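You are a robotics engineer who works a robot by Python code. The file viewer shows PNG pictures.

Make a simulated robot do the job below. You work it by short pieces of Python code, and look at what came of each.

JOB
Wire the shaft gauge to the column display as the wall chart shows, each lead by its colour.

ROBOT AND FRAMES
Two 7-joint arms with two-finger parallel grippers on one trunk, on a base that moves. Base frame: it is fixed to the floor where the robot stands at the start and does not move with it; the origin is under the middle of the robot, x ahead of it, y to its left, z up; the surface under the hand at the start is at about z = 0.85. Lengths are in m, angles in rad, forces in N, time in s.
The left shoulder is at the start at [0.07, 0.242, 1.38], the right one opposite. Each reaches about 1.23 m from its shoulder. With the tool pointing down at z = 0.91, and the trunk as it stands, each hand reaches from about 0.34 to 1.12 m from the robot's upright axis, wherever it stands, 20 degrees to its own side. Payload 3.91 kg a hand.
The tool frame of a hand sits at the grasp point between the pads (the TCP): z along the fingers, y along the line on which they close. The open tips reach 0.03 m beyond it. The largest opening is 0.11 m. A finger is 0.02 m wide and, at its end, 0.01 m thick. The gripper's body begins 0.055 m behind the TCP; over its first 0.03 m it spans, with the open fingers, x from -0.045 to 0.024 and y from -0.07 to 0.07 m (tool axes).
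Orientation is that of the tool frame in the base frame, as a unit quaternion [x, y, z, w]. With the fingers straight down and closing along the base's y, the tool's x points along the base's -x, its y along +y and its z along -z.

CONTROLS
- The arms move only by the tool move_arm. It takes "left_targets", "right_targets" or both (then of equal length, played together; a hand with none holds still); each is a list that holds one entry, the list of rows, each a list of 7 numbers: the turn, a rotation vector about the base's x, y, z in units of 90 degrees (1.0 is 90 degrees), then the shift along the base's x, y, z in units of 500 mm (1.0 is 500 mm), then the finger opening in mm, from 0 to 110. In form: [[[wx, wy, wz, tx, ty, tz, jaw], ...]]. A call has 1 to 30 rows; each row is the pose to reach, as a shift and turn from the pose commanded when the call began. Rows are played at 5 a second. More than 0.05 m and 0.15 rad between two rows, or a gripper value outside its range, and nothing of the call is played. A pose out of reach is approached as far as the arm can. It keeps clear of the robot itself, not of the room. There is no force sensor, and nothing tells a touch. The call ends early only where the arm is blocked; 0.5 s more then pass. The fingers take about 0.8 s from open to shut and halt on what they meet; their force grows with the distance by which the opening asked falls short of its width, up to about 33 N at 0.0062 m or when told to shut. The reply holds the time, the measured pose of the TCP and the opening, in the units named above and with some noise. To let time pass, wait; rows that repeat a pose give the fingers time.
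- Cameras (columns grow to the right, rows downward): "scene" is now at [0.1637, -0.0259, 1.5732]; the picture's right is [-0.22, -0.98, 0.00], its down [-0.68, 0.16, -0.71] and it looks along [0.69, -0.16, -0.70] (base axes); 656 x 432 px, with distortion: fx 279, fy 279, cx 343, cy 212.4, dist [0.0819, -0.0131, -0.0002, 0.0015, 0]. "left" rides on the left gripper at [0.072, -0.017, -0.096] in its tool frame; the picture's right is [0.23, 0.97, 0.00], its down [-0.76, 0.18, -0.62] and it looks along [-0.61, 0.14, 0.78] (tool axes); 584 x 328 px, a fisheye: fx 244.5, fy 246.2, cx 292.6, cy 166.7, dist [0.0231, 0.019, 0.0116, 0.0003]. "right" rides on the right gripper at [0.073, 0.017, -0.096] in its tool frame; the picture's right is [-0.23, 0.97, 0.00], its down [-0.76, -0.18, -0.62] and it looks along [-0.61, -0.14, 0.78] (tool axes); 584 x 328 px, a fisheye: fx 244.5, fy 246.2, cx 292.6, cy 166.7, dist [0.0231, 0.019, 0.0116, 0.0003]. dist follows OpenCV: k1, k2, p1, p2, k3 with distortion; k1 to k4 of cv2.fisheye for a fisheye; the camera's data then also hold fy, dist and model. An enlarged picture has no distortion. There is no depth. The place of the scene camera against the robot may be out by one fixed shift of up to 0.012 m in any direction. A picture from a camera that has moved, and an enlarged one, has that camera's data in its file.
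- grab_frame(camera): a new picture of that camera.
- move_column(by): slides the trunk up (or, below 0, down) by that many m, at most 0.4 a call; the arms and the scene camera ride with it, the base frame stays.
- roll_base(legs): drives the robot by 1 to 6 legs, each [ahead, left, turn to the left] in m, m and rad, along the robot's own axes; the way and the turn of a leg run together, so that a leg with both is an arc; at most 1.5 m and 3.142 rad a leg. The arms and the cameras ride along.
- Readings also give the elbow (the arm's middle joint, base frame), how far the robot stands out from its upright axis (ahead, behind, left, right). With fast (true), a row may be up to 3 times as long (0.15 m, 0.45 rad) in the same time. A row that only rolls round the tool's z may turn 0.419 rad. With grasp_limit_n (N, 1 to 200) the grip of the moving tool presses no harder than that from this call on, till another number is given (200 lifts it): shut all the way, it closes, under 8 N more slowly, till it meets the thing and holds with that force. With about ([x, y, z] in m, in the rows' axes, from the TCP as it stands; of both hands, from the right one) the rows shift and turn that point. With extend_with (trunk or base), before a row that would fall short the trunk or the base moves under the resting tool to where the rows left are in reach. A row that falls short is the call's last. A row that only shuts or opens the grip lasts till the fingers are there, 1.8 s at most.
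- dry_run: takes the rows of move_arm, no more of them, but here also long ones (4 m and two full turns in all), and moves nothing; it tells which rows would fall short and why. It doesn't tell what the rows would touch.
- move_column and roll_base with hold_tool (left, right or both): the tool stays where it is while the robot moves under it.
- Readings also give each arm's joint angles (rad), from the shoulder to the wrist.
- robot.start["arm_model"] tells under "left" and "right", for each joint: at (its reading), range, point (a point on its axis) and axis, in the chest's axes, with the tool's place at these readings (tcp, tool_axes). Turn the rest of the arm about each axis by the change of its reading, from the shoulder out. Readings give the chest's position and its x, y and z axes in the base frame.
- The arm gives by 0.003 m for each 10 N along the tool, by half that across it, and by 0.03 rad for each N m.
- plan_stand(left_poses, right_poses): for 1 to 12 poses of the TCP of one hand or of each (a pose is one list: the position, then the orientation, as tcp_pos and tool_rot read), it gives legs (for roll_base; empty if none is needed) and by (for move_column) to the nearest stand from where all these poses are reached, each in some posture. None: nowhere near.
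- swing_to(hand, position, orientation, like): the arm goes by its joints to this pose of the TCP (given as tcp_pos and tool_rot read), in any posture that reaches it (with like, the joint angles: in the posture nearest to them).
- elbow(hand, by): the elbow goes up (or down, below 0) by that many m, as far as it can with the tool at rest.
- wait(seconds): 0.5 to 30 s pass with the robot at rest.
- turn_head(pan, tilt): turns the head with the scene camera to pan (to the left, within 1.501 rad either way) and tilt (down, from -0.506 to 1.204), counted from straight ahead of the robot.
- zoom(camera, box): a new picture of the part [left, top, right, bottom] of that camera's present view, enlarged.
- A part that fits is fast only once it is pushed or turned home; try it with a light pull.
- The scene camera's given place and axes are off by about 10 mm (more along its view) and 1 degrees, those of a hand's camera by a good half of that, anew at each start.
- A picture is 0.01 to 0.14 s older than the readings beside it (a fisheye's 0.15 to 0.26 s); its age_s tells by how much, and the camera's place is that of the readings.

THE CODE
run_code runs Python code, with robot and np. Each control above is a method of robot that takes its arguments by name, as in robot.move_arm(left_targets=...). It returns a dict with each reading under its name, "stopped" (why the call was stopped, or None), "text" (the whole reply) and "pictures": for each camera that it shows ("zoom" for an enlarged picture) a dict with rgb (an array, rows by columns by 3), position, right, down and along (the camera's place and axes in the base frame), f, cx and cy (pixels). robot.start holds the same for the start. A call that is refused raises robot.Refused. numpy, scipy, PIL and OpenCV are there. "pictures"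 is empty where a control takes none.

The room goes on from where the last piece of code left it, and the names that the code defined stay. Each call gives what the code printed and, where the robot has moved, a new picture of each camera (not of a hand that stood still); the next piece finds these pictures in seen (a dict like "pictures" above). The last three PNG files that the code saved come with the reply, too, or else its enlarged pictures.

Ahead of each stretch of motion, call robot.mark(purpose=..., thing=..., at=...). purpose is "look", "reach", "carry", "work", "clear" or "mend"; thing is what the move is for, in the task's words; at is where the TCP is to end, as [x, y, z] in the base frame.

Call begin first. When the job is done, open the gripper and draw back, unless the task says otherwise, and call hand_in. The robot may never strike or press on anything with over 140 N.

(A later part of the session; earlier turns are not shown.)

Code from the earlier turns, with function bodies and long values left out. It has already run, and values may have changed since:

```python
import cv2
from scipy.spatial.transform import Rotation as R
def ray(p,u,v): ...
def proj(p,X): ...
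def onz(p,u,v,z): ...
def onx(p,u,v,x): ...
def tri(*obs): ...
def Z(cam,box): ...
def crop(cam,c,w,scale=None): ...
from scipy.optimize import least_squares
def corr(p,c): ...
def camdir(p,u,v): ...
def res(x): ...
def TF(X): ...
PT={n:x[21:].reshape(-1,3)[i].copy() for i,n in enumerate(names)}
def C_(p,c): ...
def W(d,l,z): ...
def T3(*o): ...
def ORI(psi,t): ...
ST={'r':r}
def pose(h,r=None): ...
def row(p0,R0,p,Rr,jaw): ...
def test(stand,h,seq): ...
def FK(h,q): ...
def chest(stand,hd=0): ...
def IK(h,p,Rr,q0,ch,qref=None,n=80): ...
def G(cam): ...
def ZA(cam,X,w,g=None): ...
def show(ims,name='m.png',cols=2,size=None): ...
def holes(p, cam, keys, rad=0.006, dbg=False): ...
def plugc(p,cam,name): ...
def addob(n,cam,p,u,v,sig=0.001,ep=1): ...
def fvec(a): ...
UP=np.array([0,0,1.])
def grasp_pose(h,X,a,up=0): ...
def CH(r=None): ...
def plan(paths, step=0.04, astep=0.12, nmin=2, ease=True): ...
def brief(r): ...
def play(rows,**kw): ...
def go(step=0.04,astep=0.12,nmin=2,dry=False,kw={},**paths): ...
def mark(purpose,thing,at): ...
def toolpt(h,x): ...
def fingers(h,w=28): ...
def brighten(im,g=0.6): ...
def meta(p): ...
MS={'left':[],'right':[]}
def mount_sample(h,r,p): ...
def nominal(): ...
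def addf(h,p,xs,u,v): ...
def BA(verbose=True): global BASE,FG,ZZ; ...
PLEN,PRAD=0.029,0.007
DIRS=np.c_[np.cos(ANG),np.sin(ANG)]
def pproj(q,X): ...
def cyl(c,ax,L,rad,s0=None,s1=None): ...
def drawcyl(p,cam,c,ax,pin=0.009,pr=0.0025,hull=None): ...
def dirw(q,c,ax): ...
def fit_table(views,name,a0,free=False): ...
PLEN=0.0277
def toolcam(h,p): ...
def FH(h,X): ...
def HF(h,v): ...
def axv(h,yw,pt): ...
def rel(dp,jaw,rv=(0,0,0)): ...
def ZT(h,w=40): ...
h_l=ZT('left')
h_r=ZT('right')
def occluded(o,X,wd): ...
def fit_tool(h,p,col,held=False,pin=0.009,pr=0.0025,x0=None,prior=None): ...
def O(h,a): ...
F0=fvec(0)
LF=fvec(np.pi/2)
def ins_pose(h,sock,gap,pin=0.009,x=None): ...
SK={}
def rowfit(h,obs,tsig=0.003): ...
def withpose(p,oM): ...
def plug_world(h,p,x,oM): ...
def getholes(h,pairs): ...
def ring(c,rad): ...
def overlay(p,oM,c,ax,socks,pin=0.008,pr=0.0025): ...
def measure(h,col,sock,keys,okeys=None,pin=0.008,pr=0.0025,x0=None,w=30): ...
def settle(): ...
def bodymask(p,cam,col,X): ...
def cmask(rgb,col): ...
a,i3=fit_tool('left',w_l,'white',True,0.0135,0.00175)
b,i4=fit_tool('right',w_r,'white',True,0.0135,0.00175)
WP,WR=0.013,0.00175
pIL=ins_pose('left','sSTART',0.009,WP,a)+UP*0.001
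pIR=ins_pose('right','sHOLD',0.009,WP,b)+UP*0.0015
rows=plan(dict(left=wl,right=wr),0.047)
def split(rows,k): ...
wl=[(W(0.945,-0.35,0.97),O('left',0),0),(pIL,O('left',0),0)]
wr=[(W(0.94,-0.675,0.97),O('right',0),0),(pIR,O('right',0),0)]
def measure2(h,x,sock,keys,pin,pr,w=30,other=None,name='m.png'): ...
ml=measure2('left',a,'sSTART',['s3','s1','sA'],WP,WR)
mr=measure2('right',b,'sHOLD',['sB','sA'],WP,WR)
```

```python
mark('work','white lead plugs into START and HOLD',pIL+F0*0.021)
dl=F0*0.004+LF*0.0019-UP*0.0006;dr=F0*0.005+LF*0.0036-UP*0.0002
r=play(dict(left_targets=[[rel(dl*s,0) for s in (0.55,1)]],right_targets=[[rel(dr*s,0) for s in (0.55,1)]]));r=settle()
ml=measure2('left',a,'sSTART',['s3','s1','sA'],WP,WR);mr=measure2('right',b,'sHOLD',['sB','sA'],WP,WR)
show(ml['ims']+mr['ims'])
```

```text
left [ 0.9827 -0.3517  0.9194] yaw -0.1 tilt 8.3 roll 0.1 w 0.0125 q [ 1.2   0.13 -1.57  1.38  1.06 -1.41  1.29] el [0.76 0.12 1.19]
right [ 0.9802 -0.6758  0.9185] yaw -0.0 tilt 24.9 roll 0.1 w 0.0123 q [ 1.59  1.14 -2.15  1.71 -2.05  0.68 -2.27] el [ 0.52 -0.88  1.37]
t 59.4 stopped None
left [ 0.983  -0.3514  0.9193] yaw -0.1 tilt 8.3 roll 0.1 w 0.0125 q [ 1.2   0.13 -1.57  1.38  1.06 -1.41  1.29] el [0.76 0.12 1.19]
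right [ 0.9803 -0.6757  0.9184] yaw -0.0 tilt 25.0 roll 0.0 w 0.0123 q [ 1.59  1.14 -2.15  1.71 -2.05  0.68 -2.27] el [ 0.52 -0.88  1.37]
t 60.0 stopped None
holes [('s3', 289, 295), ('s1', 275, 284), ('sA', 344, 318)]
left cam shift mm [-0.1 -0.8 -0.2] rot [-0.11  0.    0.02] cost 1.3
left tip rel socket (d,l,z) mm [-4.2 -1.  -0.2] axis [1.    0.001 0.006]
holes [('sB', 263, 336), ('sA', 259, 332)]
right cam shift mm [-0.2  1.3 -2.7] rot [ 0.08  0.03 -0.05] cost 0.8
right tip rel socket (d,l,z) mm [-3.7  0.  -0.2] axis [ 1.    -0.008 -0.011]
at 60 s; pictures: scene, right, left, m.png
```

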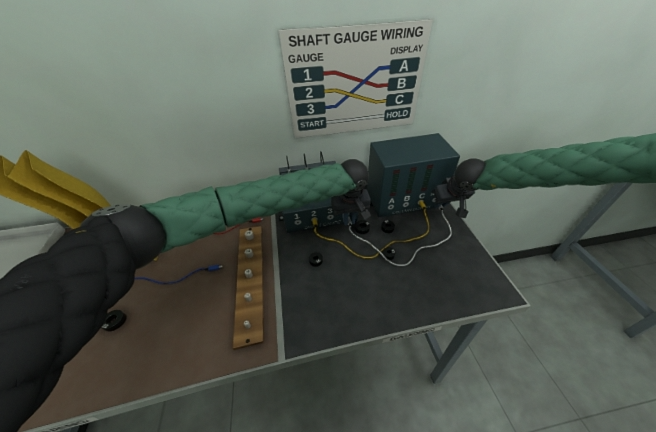

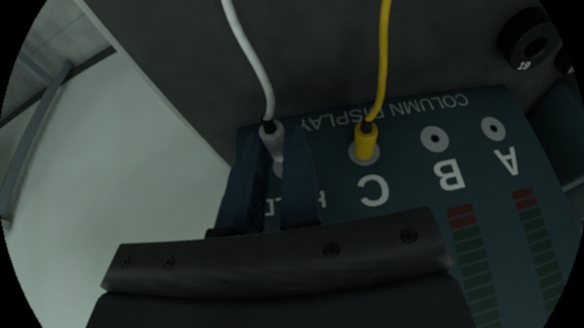

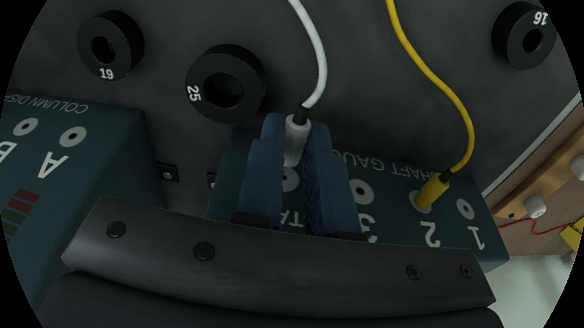

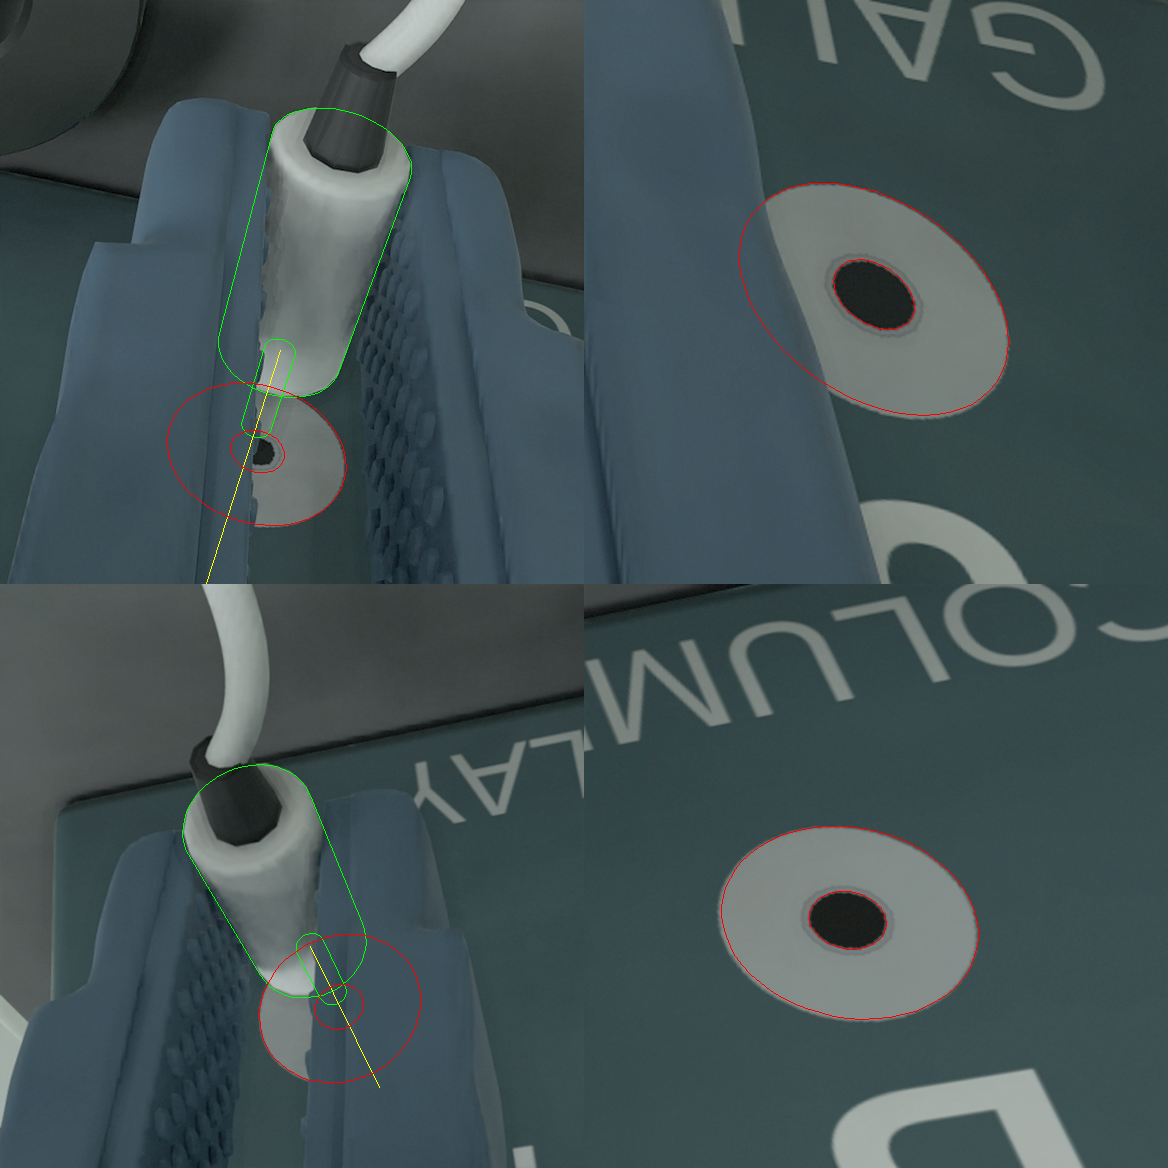

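```python
offl=LF*0.0011
r=play(dict(left_targets=[[rel(offl+F0*s,0) for s in (0.002,0.005,0.008)]],right_targets=[[rel(F0*s,0) for s in (0.002,0.005,0.0075)]]));r=settle()
ml=measure2('left',a,'sSTART',['s3','s1','sA'],WP,WR);mr=measure2('right',b,'sHOLD',['sB','sA'],WP,WR)
show([ml['ims'][0],mr['ims'][0]])
```

```text
left [ 0.9897 -0.3503  0.9194] yaw 0.2 tilt 8.2 roll 0.2 w 0.0125 q [ 1.2   0.12 -1.56  1.35  1.07 -1.41  1.27] el [0.76 0.11 1.18]
right [ 0.987  -0.6758  0.9193] yaw -0.1 tilt 24.8 roll -0.1 w 0.0123 q [ 1.59  1.12 -2.15  1.7  -2.04  0.69 -2.28] el [ 0.52 -0.87  1.37]
t 61.3 stopped None
left [ 0.9897 -0.3503  0.9194] yaw 0.2 tilt 8.2 roll 0.2 w 0.0125 q [ 1.2   0.12 -1.56  1.35  1.07 -1.41  1.27] el [0.76 0.11 1.18]
right [ 0.987  -0.6758  0.9193] yaw -0.1 tilt 24.8 roll -0.1 w 0.0123 q [ 1.59  1.12 -2.15  1.7  -2.04  0.69 -2.28] el [ 0.52 -0.87  1.37]
t 61.8 stopped None
holes [('s3', 309, 304), ('s1', 291, 288), ('sA', 347, 320)]
left cam shift mm [ 0.4 -1.4 -1.4] rot [-0.12  0.01 -0.14] cost 2.4
left tip rel socket (d,l,z) mm [ 4.1 -0.3 -0.4] axis [1.    0.006 0.003]
holes [('sB', 265, 331), ('sA', 254, 325)]
right cam shift mm [-0.5  0.7 -1.4] rot [ 0.02  0.01 -0.01] cost 0.2
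right tip rel socket (d,l,z) mm [2.3 0.1 0.3] axis [ 1.    -0.008 -0.015]
at 62 s; pictures: scene, right, left, m.png
```

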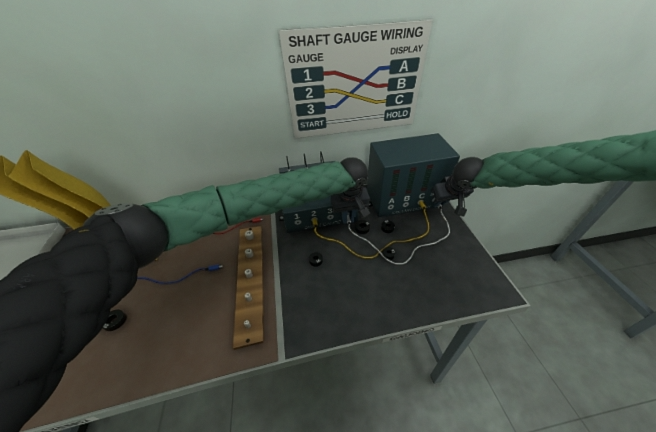

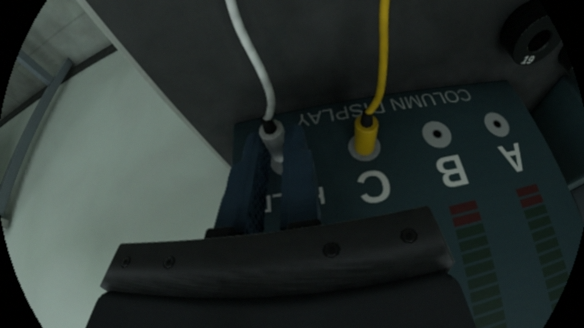

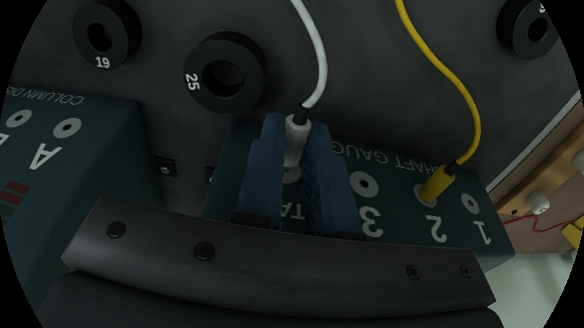

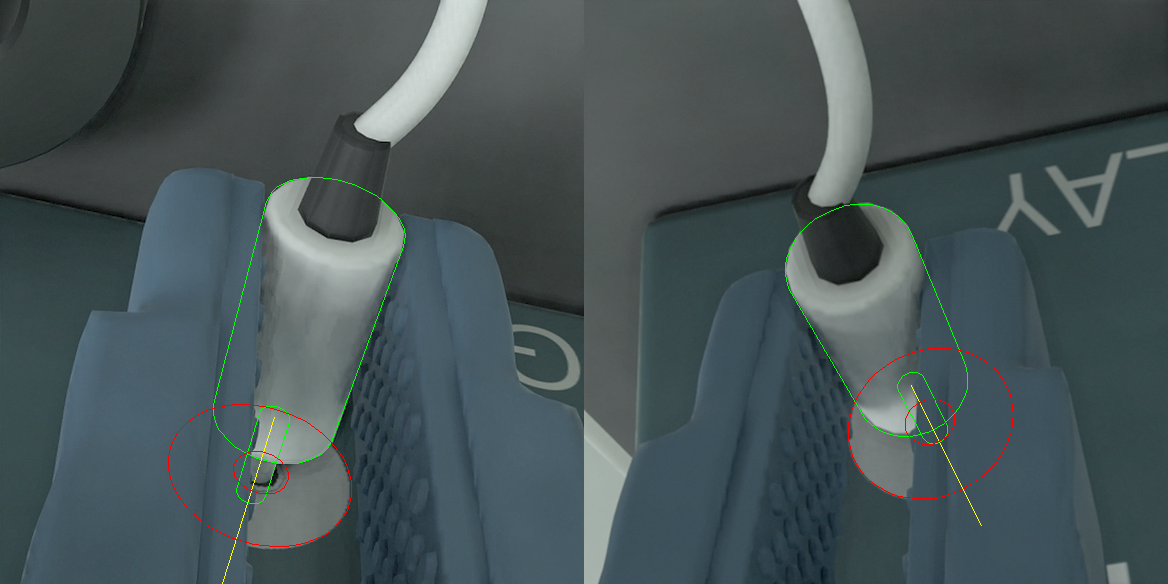

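```python
r=play(dict(left_targets=[[rel(F0*s,0) for s in (0.003,0.007,0.0105,0.013)]],right_targets=[[rel(F0*s,0) for s in (0.003,0.007,0.011,0.014)]]));r=settle()
ml=measure2('left',a,'sSTART',['s3','s1','sA'],WP,WR);mr=measure2('right',b,'sHOLD',['sB','sA'],WP,WR)
show([ml['ims'][0],mr['ims'][0]])
```

```text
left [ 1.0003 -0.3503  0.9196] yaw 0.2 tilt 7.8 roll 0.4 w 0.0125 q [ 1.22  0.11 -1.57  1.32  1.1  -1.41  1.25] el [0.77 0.11 1.19]
right [ 0.9978 -0.6748  0.9204] yaw -0.1 tilt 24.3 roll -0.3 w 0.0123 q [ 1.63  1.1  -2.18  1.67 -1.98  0.68 -2.31] el [ 0.54 -0.87  1.37]
t 62.9 stopped None
left [ 1.0003 -0.3503  0.9196] yaw 0.2 tilt 7.8 roll 0.4 w 0.0125 q [ 1.22  0.11 -1.57  1.32  1.1  -1.41  1.25] el [0.77 0.11 1.19]
right [ 0.9978 -0.6748  0.9204] yaw -0.1 tilt 24.3 roll -0.3 w 0.0123 q [ 1.63  1.1  -2.18  1.67 -1.98  0.68 -2.31] el [ 0.54 -0.87  1.37]
t 63.4 stopped None
holes [('s3', 301, 304), ('s1', 271, 281), ('sA', 350, 320)]
left cam shift mm [-0.1 -1.7 -0.3] rot [0.01 0.   0.  ] cost 4.4
left tip rel socket (d,l,z) mm [13.6 -0.3 -0.3] axis [ 1.     0.005 -0.005]
holes [('sB', 278, 321), ('sA', 267, 318)]
right cam shift mm [ 0.  -0.4 -0.7] rot [ 0.02  0.01 -0.02] cost 0.1
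right tip rel socket (d,l,z) mm [12.6 -0.1  0.4] axis [ 1.    -0.008 -0.024]
at 63 s; pictures: scene, right, left, m.png
```

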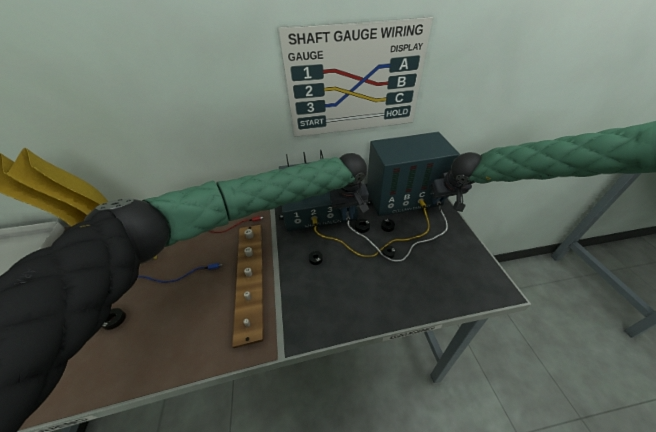

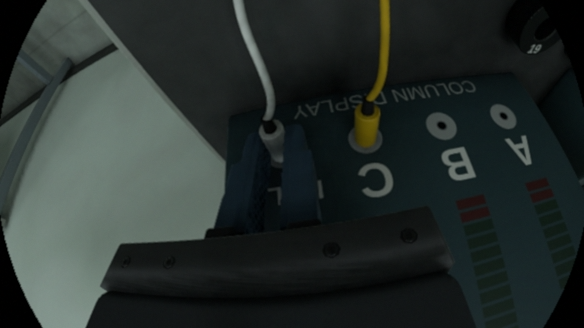

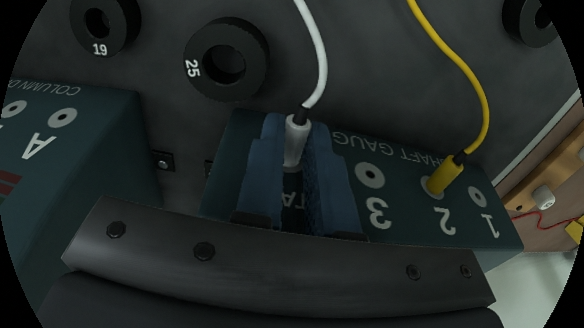

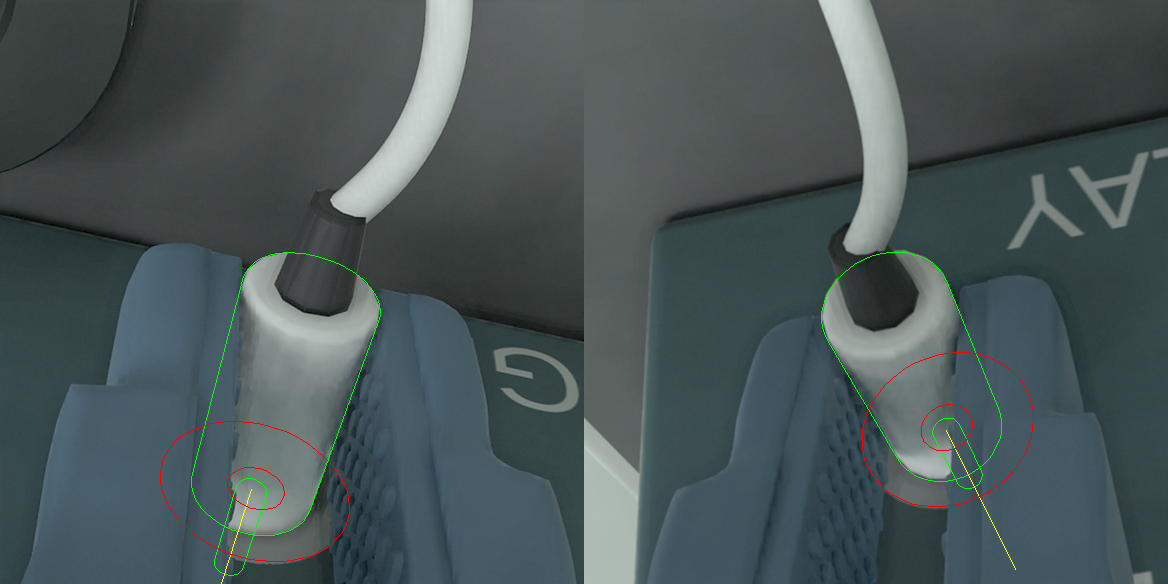

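```python
mark('clear','white lead plugs in START and HOLD',W(0.98,-0.35,0.96))
r=play(dict(left_targets=[[rel(-F0*0.0025,0),rel(-F0*0.0025,28)]],right_targets=[[rel(-F0*0.0042,0),rel(-F0*0.0042,28)]]))
pl0,_=pose('left');pr0,_=pose('right')
FOFF={'left':0.007,'right':0.013}
pL,RL=grasp_pose('left',PT['blueL'],np.pi/2,0.04);pR,RR=grasp_pose('right',PT['blueR'],-np.pi/2,0.035)
wl=[(pl0+UP*0.035-F0*0.008,O('left',0),30),(W(0.88,-0.26,1.03),O('left',8),36),(W(0.77,0.27,1.05),O('left',58),36),(W(0.85,0.58,1.0),O('left',87),36),(pL,RL,36)]
wr=[(pr0+UP*0.03-F0*0.018,O('right',0),30),(W(0.89,-0.62,1.02),O('right',-8),36),(W(0.86,-0.17,1.03),O('right',-62),36),(W(0.90,0.06,0.98),O('right',-87),36),(pR,RR,36)]
go(left=wl,right=wr,step=0.044,dry=True)
```

```text
left [ 1.001  -0.3509  0.9211] yaw 0.2 tilt 8.0 roll -0.2 w 0.0273 q [ 1.22  0.11 -1.57  1.34  1.09 -1.4   1.26] el [0.77 0.11 1.19]
right [ 0.9975 -0.6748  0.9214] yaw -0.0 tilt 24.8 roll 0.1 w 0.0283 q [ 1.61  1.12 -2.15  1.68 -2.    0.68 -2.31] el [ 0.53 -0.87  1.37]
t 64.4 stopped None
30 rows every row is in reach
at 64 s; pictures: scene, right, left
```

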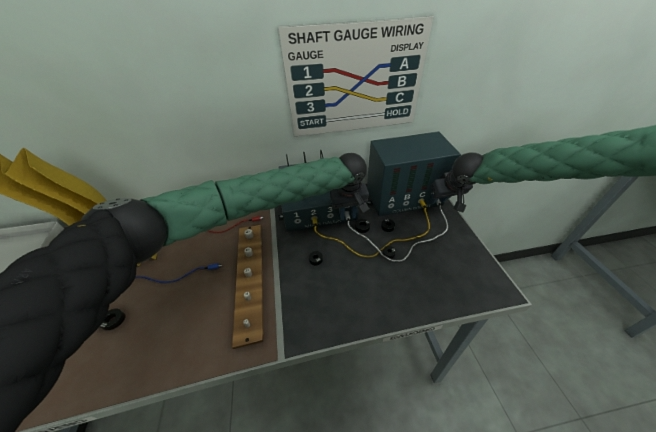

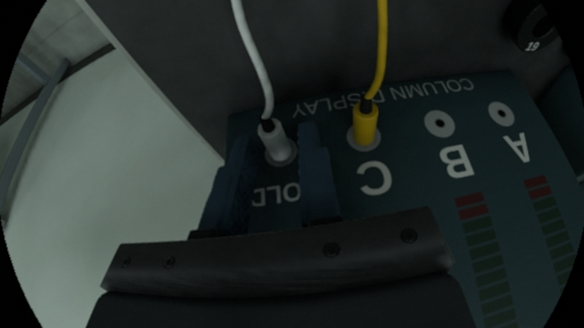

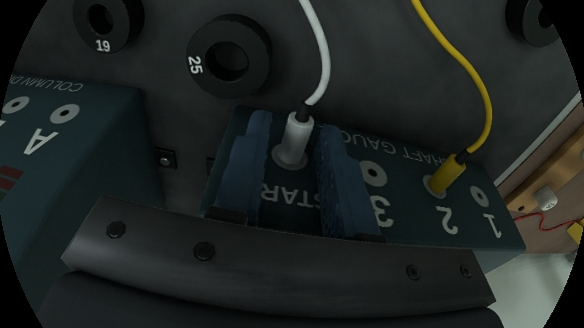

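```python
r=settle()
def seat(cam,sock,col,oM,g=None,w=30):
    p=ZA(cam,SK[sock]-F0*0.014,w,g);q=withpose(p,oM);X0=SK[sock]-F0*PLEN/2
    hull=bodymask(p,cam,col,X0);wt=dirw(q,X0,F0)
    def geo(x):
        ax=F0*np.cos(x[1])*np.cos(x[2])+LF*np.sin(x[1])*np.cos(x[2])+UP*np.sin(x[2]);return SK[sock]+LF*x[3]+UP*x[4]-F0*x[0]-ax*PLEN/2,ax
    def f(x):
        c,ax=geo(x);s=(pproj(q,cyl(c,ax,PLEN,PRAD-0.0001))@DIRS.T).max(0)-(hull@DIRS.T).max(0)
        return np.r_[wt*s*np.linalg.norm(X0-q['position'])/q['f']/0.0002,x[1:3]/0.03,x[3:]/0.0002]
    s=least_squares(f,np.zeros(5),loss='soft_l1',x_scale=[.001,.05,.05,.001,.001]);x=s.x
    print(sock,col,'gap mm %.1f yaw %.1f pitch %.1f off'%(x[0]*1000,np.degrees(x[1]),np.degrees(x[2])),(x[3:]*1000).round(1),'cost %.1f'%s.cost)
    return overlay(p,oM,*geo(x),[sock])
gl=G('left');gr=G('right')
oL=rowfit('left',getholes('left',[(ZA('left',SK[n],30,gl),[n]) for n in ['s3','s1','sA']]));oR=rowfit('right',getholes('right',[(ZA('right',SK[n],30,gr),[n]) for n in ['sB','sA']]))
show([seat('left','s2','yel',oL,gl,38),seat('right','sC','yel',oR,gr,38)])
```

```text
left [ 1.0012 -0.3509  0.9207] yaw 0.2 tilt 8.0 roll -0.2 w 0.0273 q [ 1.22  0.11 -1.57  1.34  1.09 -1.4   1.26] el [0.77 0.11 1.19]
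right [ 0.9971 -0.6746  0.9214] yaw -0.0 tilt 24.8 roll 0.1 w 0.0283 q [ 1.61  1.12 -2.15  1.68 -2.    0.68 -2.31] el [ 0.53 -0.87  1.37]
t 64.9 stopped None
left cam shift mm [-0.7 -1.2 -0.2] rot [0.23 0.01 0.14] cost 19.4
right cam shift mm [-0.   0.4 -1.5] rot [ 0.    0.01 -0.01] cost 0.2
s2 yel gap mm -0.7 yaw -0.5 pitch -0.3 off [1.1 0.2] cost 11.3
sC yel gap mm -0.3 yaw 0.3 pitch -1.0 off [0. 0.] cost 1.9
at 65 s; pictures: scene, m.png
```

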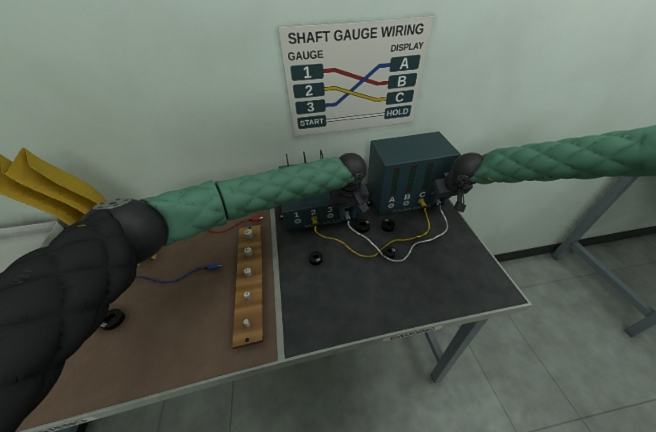

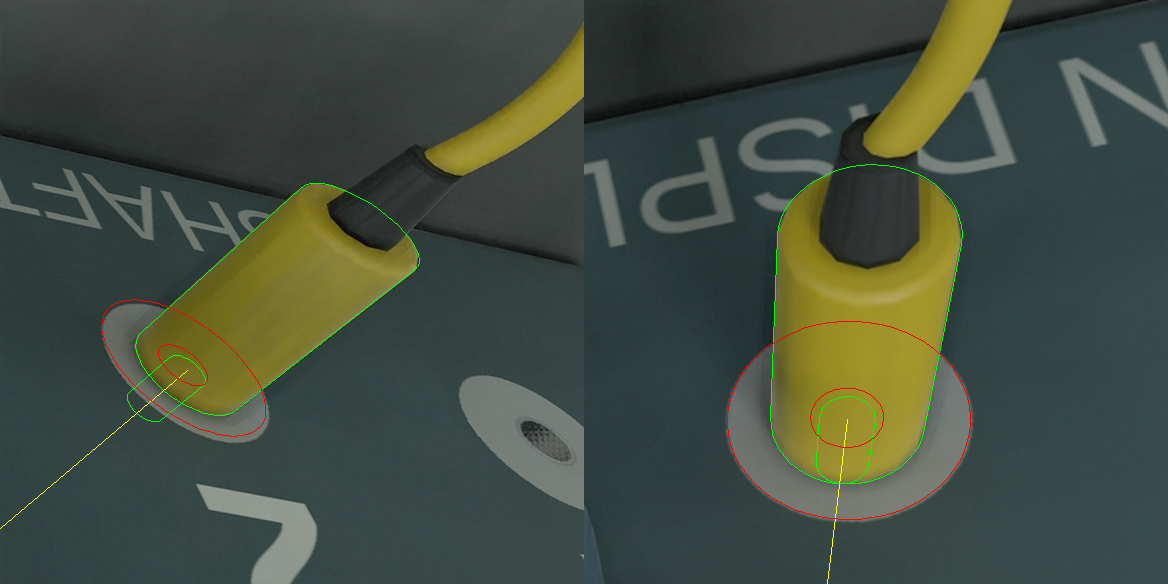

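```python
mark('reach','blue lead',pL)
r=go(left=wl,right=wr,step=0.044);r=settle()
for h in MS: mount_sample(h,ST['r'],G(h))
d_r=ZA('right',PT['blueR'],40);d_l=ZA('left',PT['blueL'],45)
xr,i2=fit_table([('right',d_r)],'blueR',-np.pi/2);xl,i1=fit_table([('left',d_l)],'blueL',np.pi/2)
show(i1+i2)
```

```text
left [0.9243 0.5943 0.9178] yaw 89.8 tilt 8.3 roll 0.3 w 0.0355 q [ 1.11  1.25 -1.44  1.39  1.33 -1.26  1.75] el [0.44 0.59 1.29]
right [0.9263 0.0884 0.9165] yaw -89.9 tilt 24.9 roll -0.1 w 0.0352 q [ 1.36 -0.13 -1.84  1.18 -1.78  1.69 -0.2 ] el [ 0.78 -0.29  1.25]
t 72.1 stopped None
left [0.9242 0.5946 0.9175] yaw 90.0 tilt 8.4 roll 0.4 w 0.0355 q [ 1.11  1.25 -1.44  1.39  1.33 -1.26  1.75] el [0.44 0.59 1.29]
right [0.9273 0.09   0.9163] yaw -89.9 tilt 24.9 roll -0.1 w 0.0352 q [ 1.36 -0.13 -1.84  1.18 -1.78  1.69 -0.2 ] el [ 0.78 -0.29  1.25]
t 72.6 stopped None
blueR [0.9289 0.0767 0.8566] heading -90.3 L 0.0277 r 0.0069 cost 9.9
blueL [0.9266 0.5996 0.8566] heading 90.1 L 0.0277 r 0.0069 cost 11.6
at 73 s; pictures: scene, right, left, m.png
```

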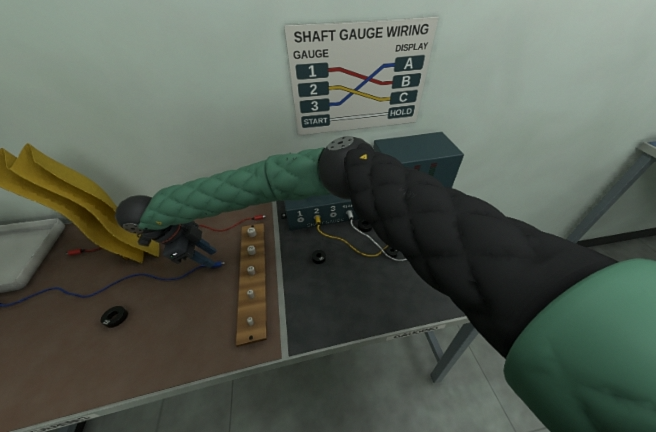

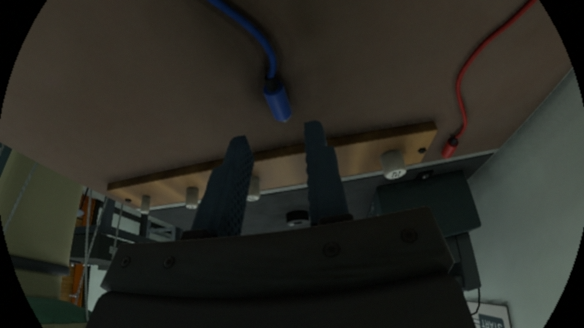

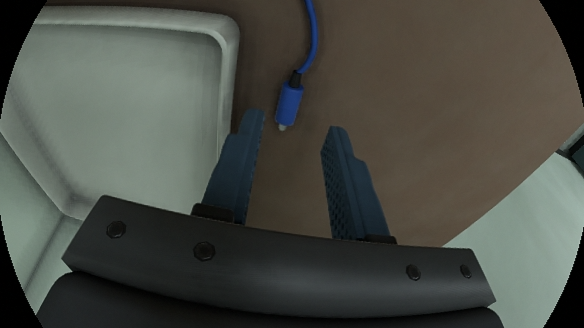

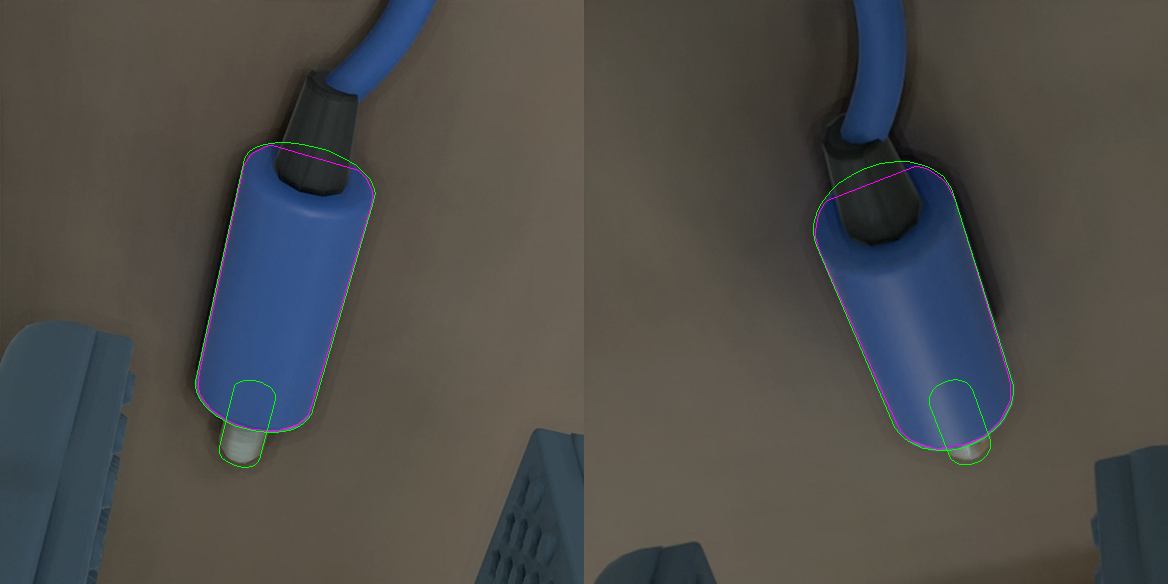

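```python
gl=C_(G('left'),'left');print('tray rim',TF(onz(gl,239,45,0.88)),TF(onz(gl,232,110,0.88)),TF(onz(gl,239,45,0.85)))
_cm2=cmask
def cmask(rgb,col):
    if col!='blue': return _cm2(rgb,col)
    im=cv2.GaussianBlur(rgb,(0,0),0.9).astype(float);Rr,Gg,B=im[...,0],im[...,1],im[...,2]
    return ((B-Gg)/(B+8)>BT)&(B>14)
BT=0.27
for p,u,v in [(d_l,290,300),(d_l,60,450),(d_r,370,330),(d_r,315,350),(d_r,560,530),(d_r,250,240)]:
    px=p['rgb'][v-2:v+3,u-2:u+3].reshape(-1,3).mean(0);print(px,(px[2]-px[1])/(px[2]+8))
xr,i2=fit_table([('right',d_r)],'blueR',-np.pi/2);xl,i1=fit_table([('left',d_l)],'blueL',np.pi/2)
show(i1+i2)
```

```text
tray rim [0.9608 0.5568 0.88  ] [0.9607 0.5969 0.88  ] [0.9658 0.5681 0.85  ]
[ 27.28  52.88 107.  ] 0.4706086956521739
[30.12 44.88 56.  ] 0.17374999999999996
[21.88 39.64 76.12] 0.43366619115549215
[37.48 55.52 96.16] 0.39016897081413204
[22.04 30.76 34.32] 0.08412098298676746
[12.6  26.08 54.6 ] 0.4555910543130991
blueR [0.9289 0.0767 0.8566] heading -90.4 L 0.0277 r 0.0070 cost 4.9
blueL [0.9266 0.5996 0.8566] heading 90.0 L 0.0277 r 0.0069 cost 7.9
at 73 s; pictures: m.png
```

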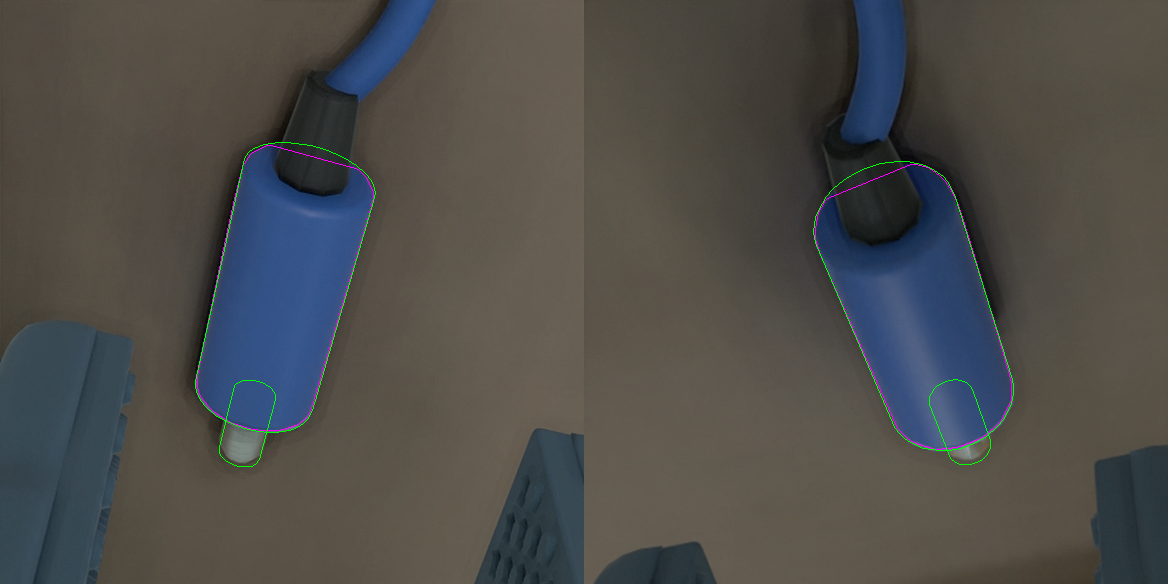

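```python
HOFF=0.0245
pL,RL=grasp_pose('left',xl[:3],xl[3]);pR,RR=grasp_pose('right',xr[:3],xr[3])
mark('reach','blue lead',pL)
r=go(left=[(pL,RL,25)],right=[(pR,RR,26)],step=0.015);r=settle();print(TF(pL),TF(pR))
a,i1=fit_tool('left',ZT('left'),'blue');b,i2=fit_tool('right',ZT('right'),'blue');show([i1,i2])
```

```text
left [0.9262 0.5926 0.8828] yaw 89.8 tilt 7.8 roll -0.2 w 0.0245 q [ 1.06  1.22 -1.44  1.34  1.33 -1.2   1.75] el [0.45 0.58 1.27]
right [0.9282 0.0903 0.8805] yaw -90.4 tilt 25.6 roll -0.0 w 0.0257 q [ 1.32 -0.15 -1.87  1.12 -1.79  1.66 -0.22] el [ 0.77 -0.29  1.23]
t 74.5 stopped None
left [0.9264 0.5926 0.8826] yaw 89.8 tilt 7.8 roll -0.2 w 0.0245 q [ 1.06  1.22 -1.44  1.34  1.33 -1.2   1.75] el [0.45 0.58 1.27]
right [0.9282 0.0903 0.8805] yaw -90.4 tilt 25.6 roll -0.0 w 0.0257 q [ 1.32 -0.15 -1.87  1.12 -1.79  1.66 -0.22] el [ 0.77 -0.28  1.23]
t 75.0 stopped None
[0.9266 0.5926 0.8811] [0.929  0.0897 0.8811]
left plug fwd,left,up mm [  9.8  -0.5 -27.5] yaw,pitch [ 0.2 -0. ] cost 1.6 48
right plug fwd,left,up mm [ 14.1  -0.3 -26.4] yaw,pitch [ 0.4 -0. ] cost 2.9 48
at 75 s; pictures: scene, right, left, m.png
```

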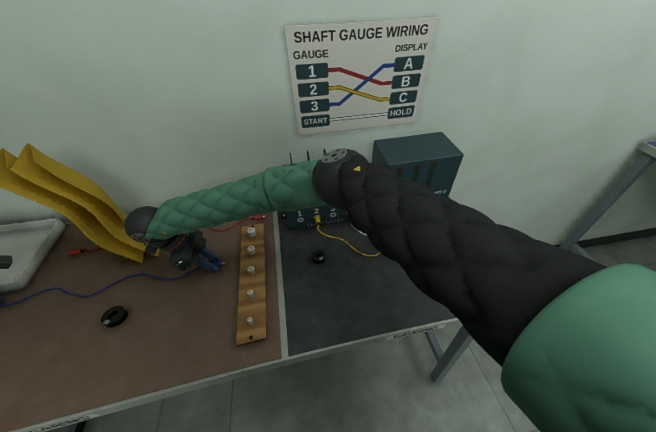

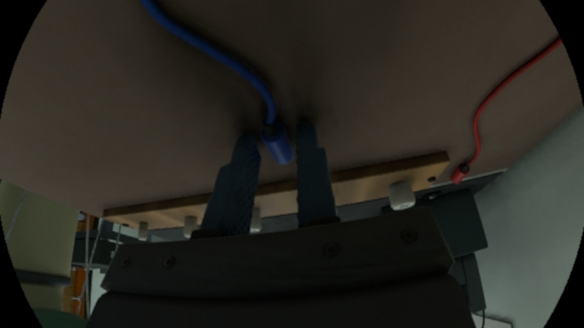

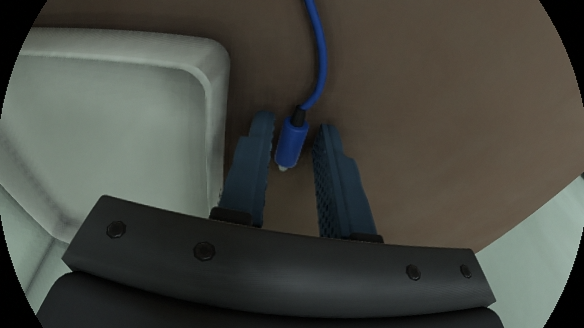

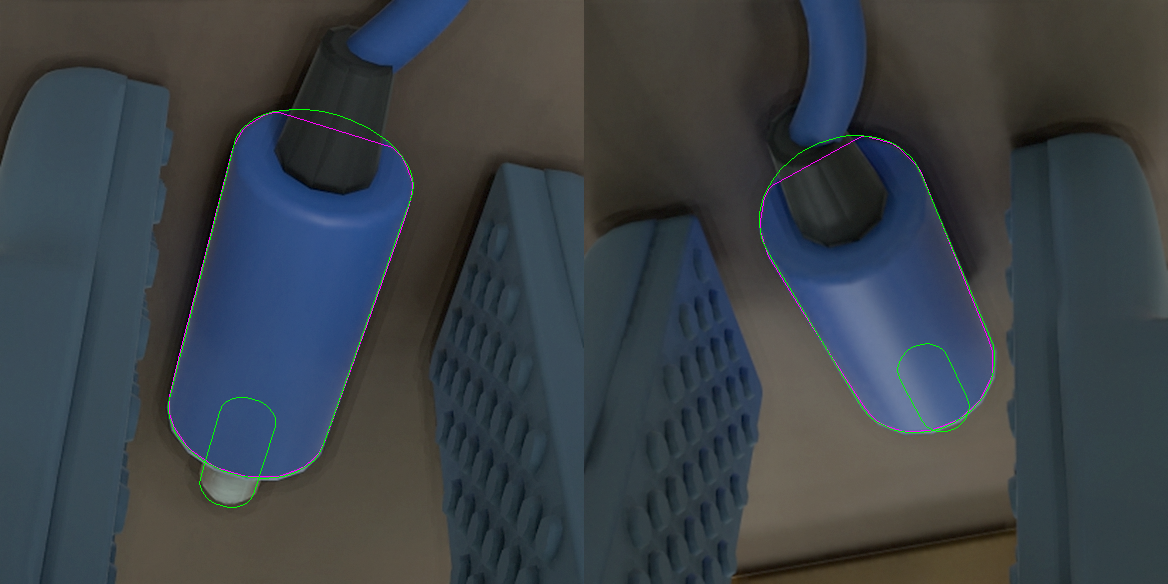

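```python
r=play(dict(left_targets=[[rel([0,0,-0.001],20),rel([0,0,-0.001],0)]],right_targets=[[rel([0,0,0],0),rel([0,0,0],0)]]));r=settle()
w_l=ZT('left');w_r=ZT('right')
a,i3=fit_tool('left',w_l,'blue',True);b,i4=fit_tool('right',w_r,'blue',True);show([i3,i4])
```

```text
left [0.9262 0.5929 0.8824] yaw 89.8 tilt 7.6 roll -0.3 w 0.0124 q [ 1.06  1.22 -1.44  1.34  1.33 -1.2   1.74] el [0.45 0.58 1.27]
right [0.9279 0.0904 0.8805] yaw -90.4 tilt 25.2 roll -0.1 w 0.0128 q [ 1.32 -0.15 -1.87  1.12 -1.79  1.66 -0.22] el [ 0.77 -0.28  1.23]
t 75.9 stopped None
left [0.9263 0.5928 0.8824] yaw 89.8 tilt 7.6 roll -0.3 w 0.0124 q [ 1.06  1.22 -1.44  1.34  1.33 -1.2   1.74] el [0.45 0.58 1.27]
right [0.9279 0.0904 0.8805] yaw -90.4 tilt 25.2 roll -0.1 w 0.0127 q [ 1.32 -0.15 -1.87  1.12 -1.79  1.66 -0.22] el [ 0.77 -0.28  1.23]
t 76.4 stopped None
left plug fwd,left,up mm [  8.1   0.2 -25.5] yaw,pitch [ 0.3 -2.4] cost 17.8 23
right plug fwd,left,up mm [ -4.6   2.  -13.7] yaw,pitch [ -9.6 -11.9] cost 42.8 35
at 76 s; pictures: scene, right, left, m.png
```

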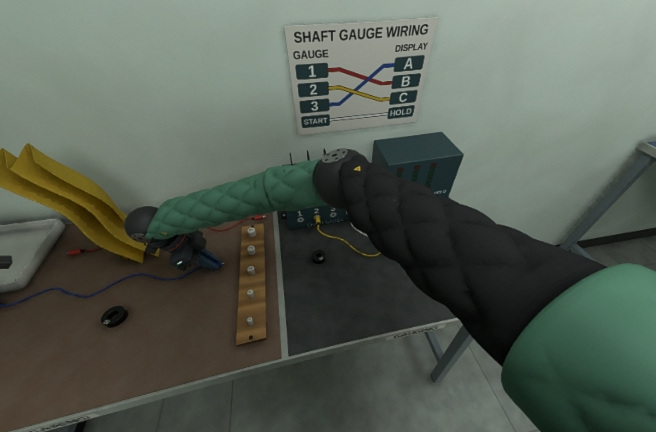

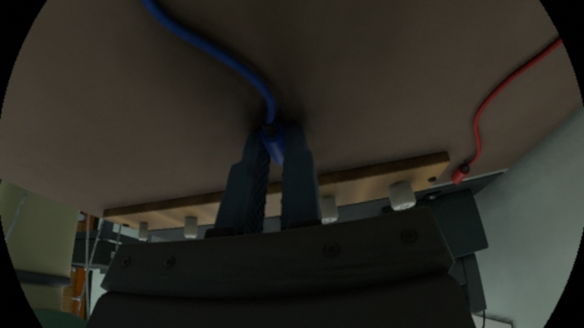

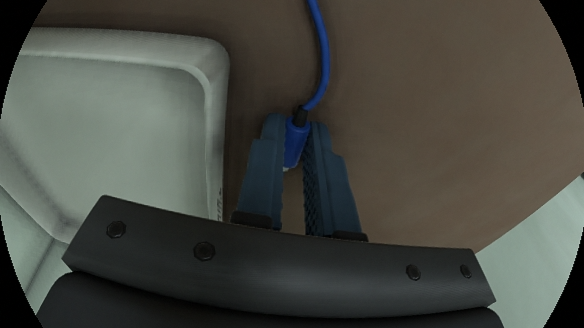

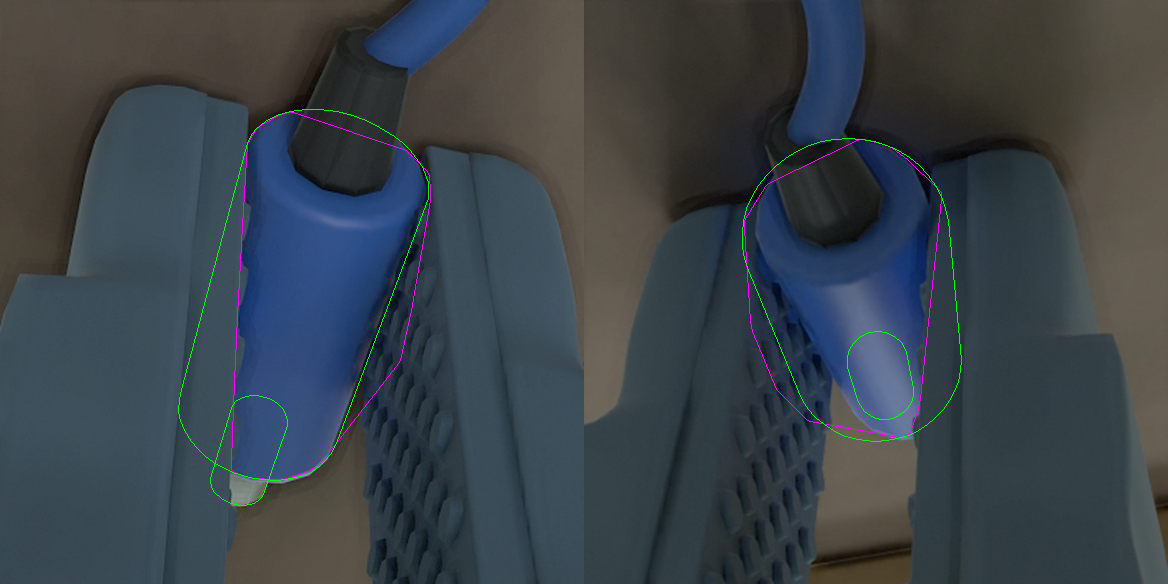

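```python
from scipy.ndimage import map_coordinates
def edge_fit(h,p,x0,zprior=None,pin=0.009,pr=0.0025,win=7,wd=0.0128):
    pt=toolcam(h,p);q=C_(pt,h);x=np.array(x0,float);im=cv2.GaussianBlur(brighten(p['rgb'],0.6),(0,0),1.0).astype(float)
    def sil(x):
        X=cyl(HF(h,x[:3]),axv(h,x[3],x[4]),PLEN,PRAD-0.0001);return X,pproj(q,X)
    for it in range(3):
        X,U=sil(x);hi=cv2.convexHull(U.astype(np.float32),returnPoints=False)[:,0];cen=U[hi].mean(0);S=[]
        ad=pproj(q,[HF(h,x[:3]),HF(h,x[:3])+0.01*axv(h,0,0)]);ad=(ad[1]-ad[0])/np.linalg.norm(ad[1]-ad[0])
        for i,j in zip(hi,np.roll(hi,-1)):
            e=U[j]-U[i];Ln=np.linalg.norm(e);n=np.array([e[1],-e[0]])/Ln
            if n@(U[i]-cen)<0: n=-n
            if n@ad<-0.88: continue
            for t in (np.arange(max(1,int(Ln/10)))+0.5)/max(1,int(Ln/10)):
                Xp=X[i]*(1-t)+X[j]*t
                if occluded(q['position'],Xp[None],wd)[0]: continue
                u=U[i]*(1-t)+U[j]*t;s=np.arange(-win,win+.01,0.25);pp=u+s[:,None]*n
                pr_=np.stack([map_coordinates(im[...,c],[pp[:,1],pp[:,0]],order=1) for c in range(3)],1)
                gm=np.linalg.norm(pr_[6:]-pr_[:-6],axis=1);k=gm.argmax()
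                if gm[k]>6 and 0<k<len(gm)-1: S.append((i,j,t,n,u+s[k+3]*n))
        def f(x):
            X,U=sil(x);r=[((U[i]*(1-t)+U[j]*t)-e)@n/1.2 for i,j,t,n,e in S]
            return np.r_[r,x[4]/0.02,x[1]/0.0003,x[3]/0.01,0 if zprior is None else (x[2]-zprior)/0.0004]
        s=least_squares(f,x,loss='cauchy',x_scale=[.001,.001,.001,.05,.05]);x=s.x;win=max(4,win-2)
    print(h,'plug fwd,left,up mm',(x[:3]*1000).round(1),'yaw,pitch',np.degrees(x[3:]).round(1),'cost %.1f'%s.cost,len(S))
    o=drawcyl(pt,h,HF(h,x[:3]),axv(h,x[3],x[4]),pin,pr)
    for *_,e in S: cv2.circle(o,(int(round(e[0])),int(round(e[1]))),1,(255,0,0),-1)
    return x,o
# check on the yellow plugs, whose true place is known from seating
edge_fit('left',h_l,[0.009,0,-0.0257,0,0]);edge_fit('right',h_r,[0.011,0,-0.0246,0,0])
a,i3=edge_fit('left',w_l,[0.0084,0,-0.0253,0,0]);b,i4=edge_fit('right',w_r,[0.0115,0,-0.0245,0,0]);show([i3,i4])
```

```text
left plug fwd,left,up mm [  9.2   0.1 -25.7] yaw,pitch [-0.2 -0.1] cost 1.6 19
right plug fwd,left,up mm [ 10.7  -0.1 -24.4] yaw,pitch [-0.4 -0.6] cost 3.2 29
left plug fwd,left,up mm [  8.5   0.1 -25.7] yaw,pitch [-0.2 -0.1] cost 1.7 19
right plug fwd,left,up mm [ 11.6  -0.2 -24.2] yaw,pitch [-0.8 -0.4] cost 2.5 26
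at 76 s; pictures: m.png
```

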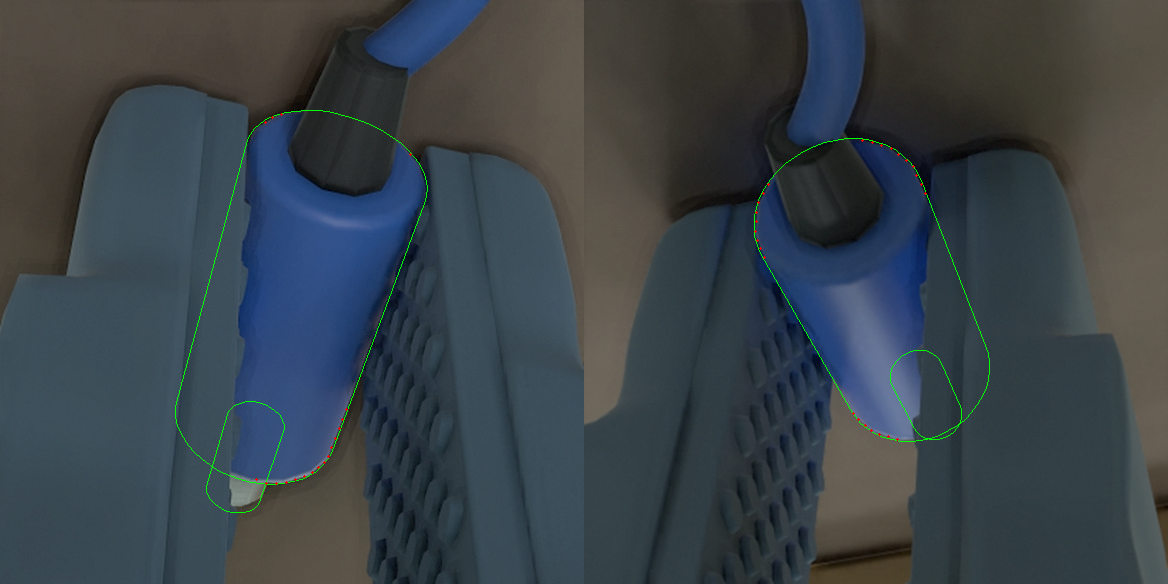

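```python
a=a+np.array([-0.0006,0,0.0007,0,0]);b=b+np.array([0.0002,0.0001,-0.0002,0.007,0])
CP,CR=0.0085,0.0025
pIL=ins_pose('left','s3',0.009,CP,a)+UP*0.0008;pIR=ins_pose('right','sA',0.009,CP,b)+UP*0.0015+LF*0.002
wl=[(W(0.915,0.585,0.95),O('left',89),0),(W(0.80,0.47,1.06),O('left',76),0),(W(0.78,0.0,1.12),O('left',32),0),(W(0.83,-0.28,1.12),O('left',0),0)]
wr=[(W(0.915,0.085,0.95),O('right',-89),0),(W(0.80,0.0,1.06),O('right',-76),0),(W(0.78,-0.40,1.12),O('right',-32),0),(W(0.83,-0.53,1.12),O('right',0),0)]
go(left=wl,right=wr,step=0.042,dry=True)
mark('carry','blue lead',pIL)
r=go(left=wl,right=wr,step=0.042)
```

```text
27 rows every row is in reach
left [ 0.8318 -0.2827  1.1203] yaw 0.2 tilt 8.3 roll -0.0 w 0.0124 q [ 1.35  0.32 -1.46  1.95  1.24 -1.68  1.59] el [0.77 0.22 1.27]
right [ 0.8311 -0.5278  1.1205] yaw -0.3 tilt 24.9 roll 0.2 w 0.0127 q [ 1.87  1.29 -2.08  2.29 -2.06  1.13 -2.01] el [ 0.44 -0.91  1.41]
t 83.0 stopped None
at 83 s; pictures: scene, right, left
```

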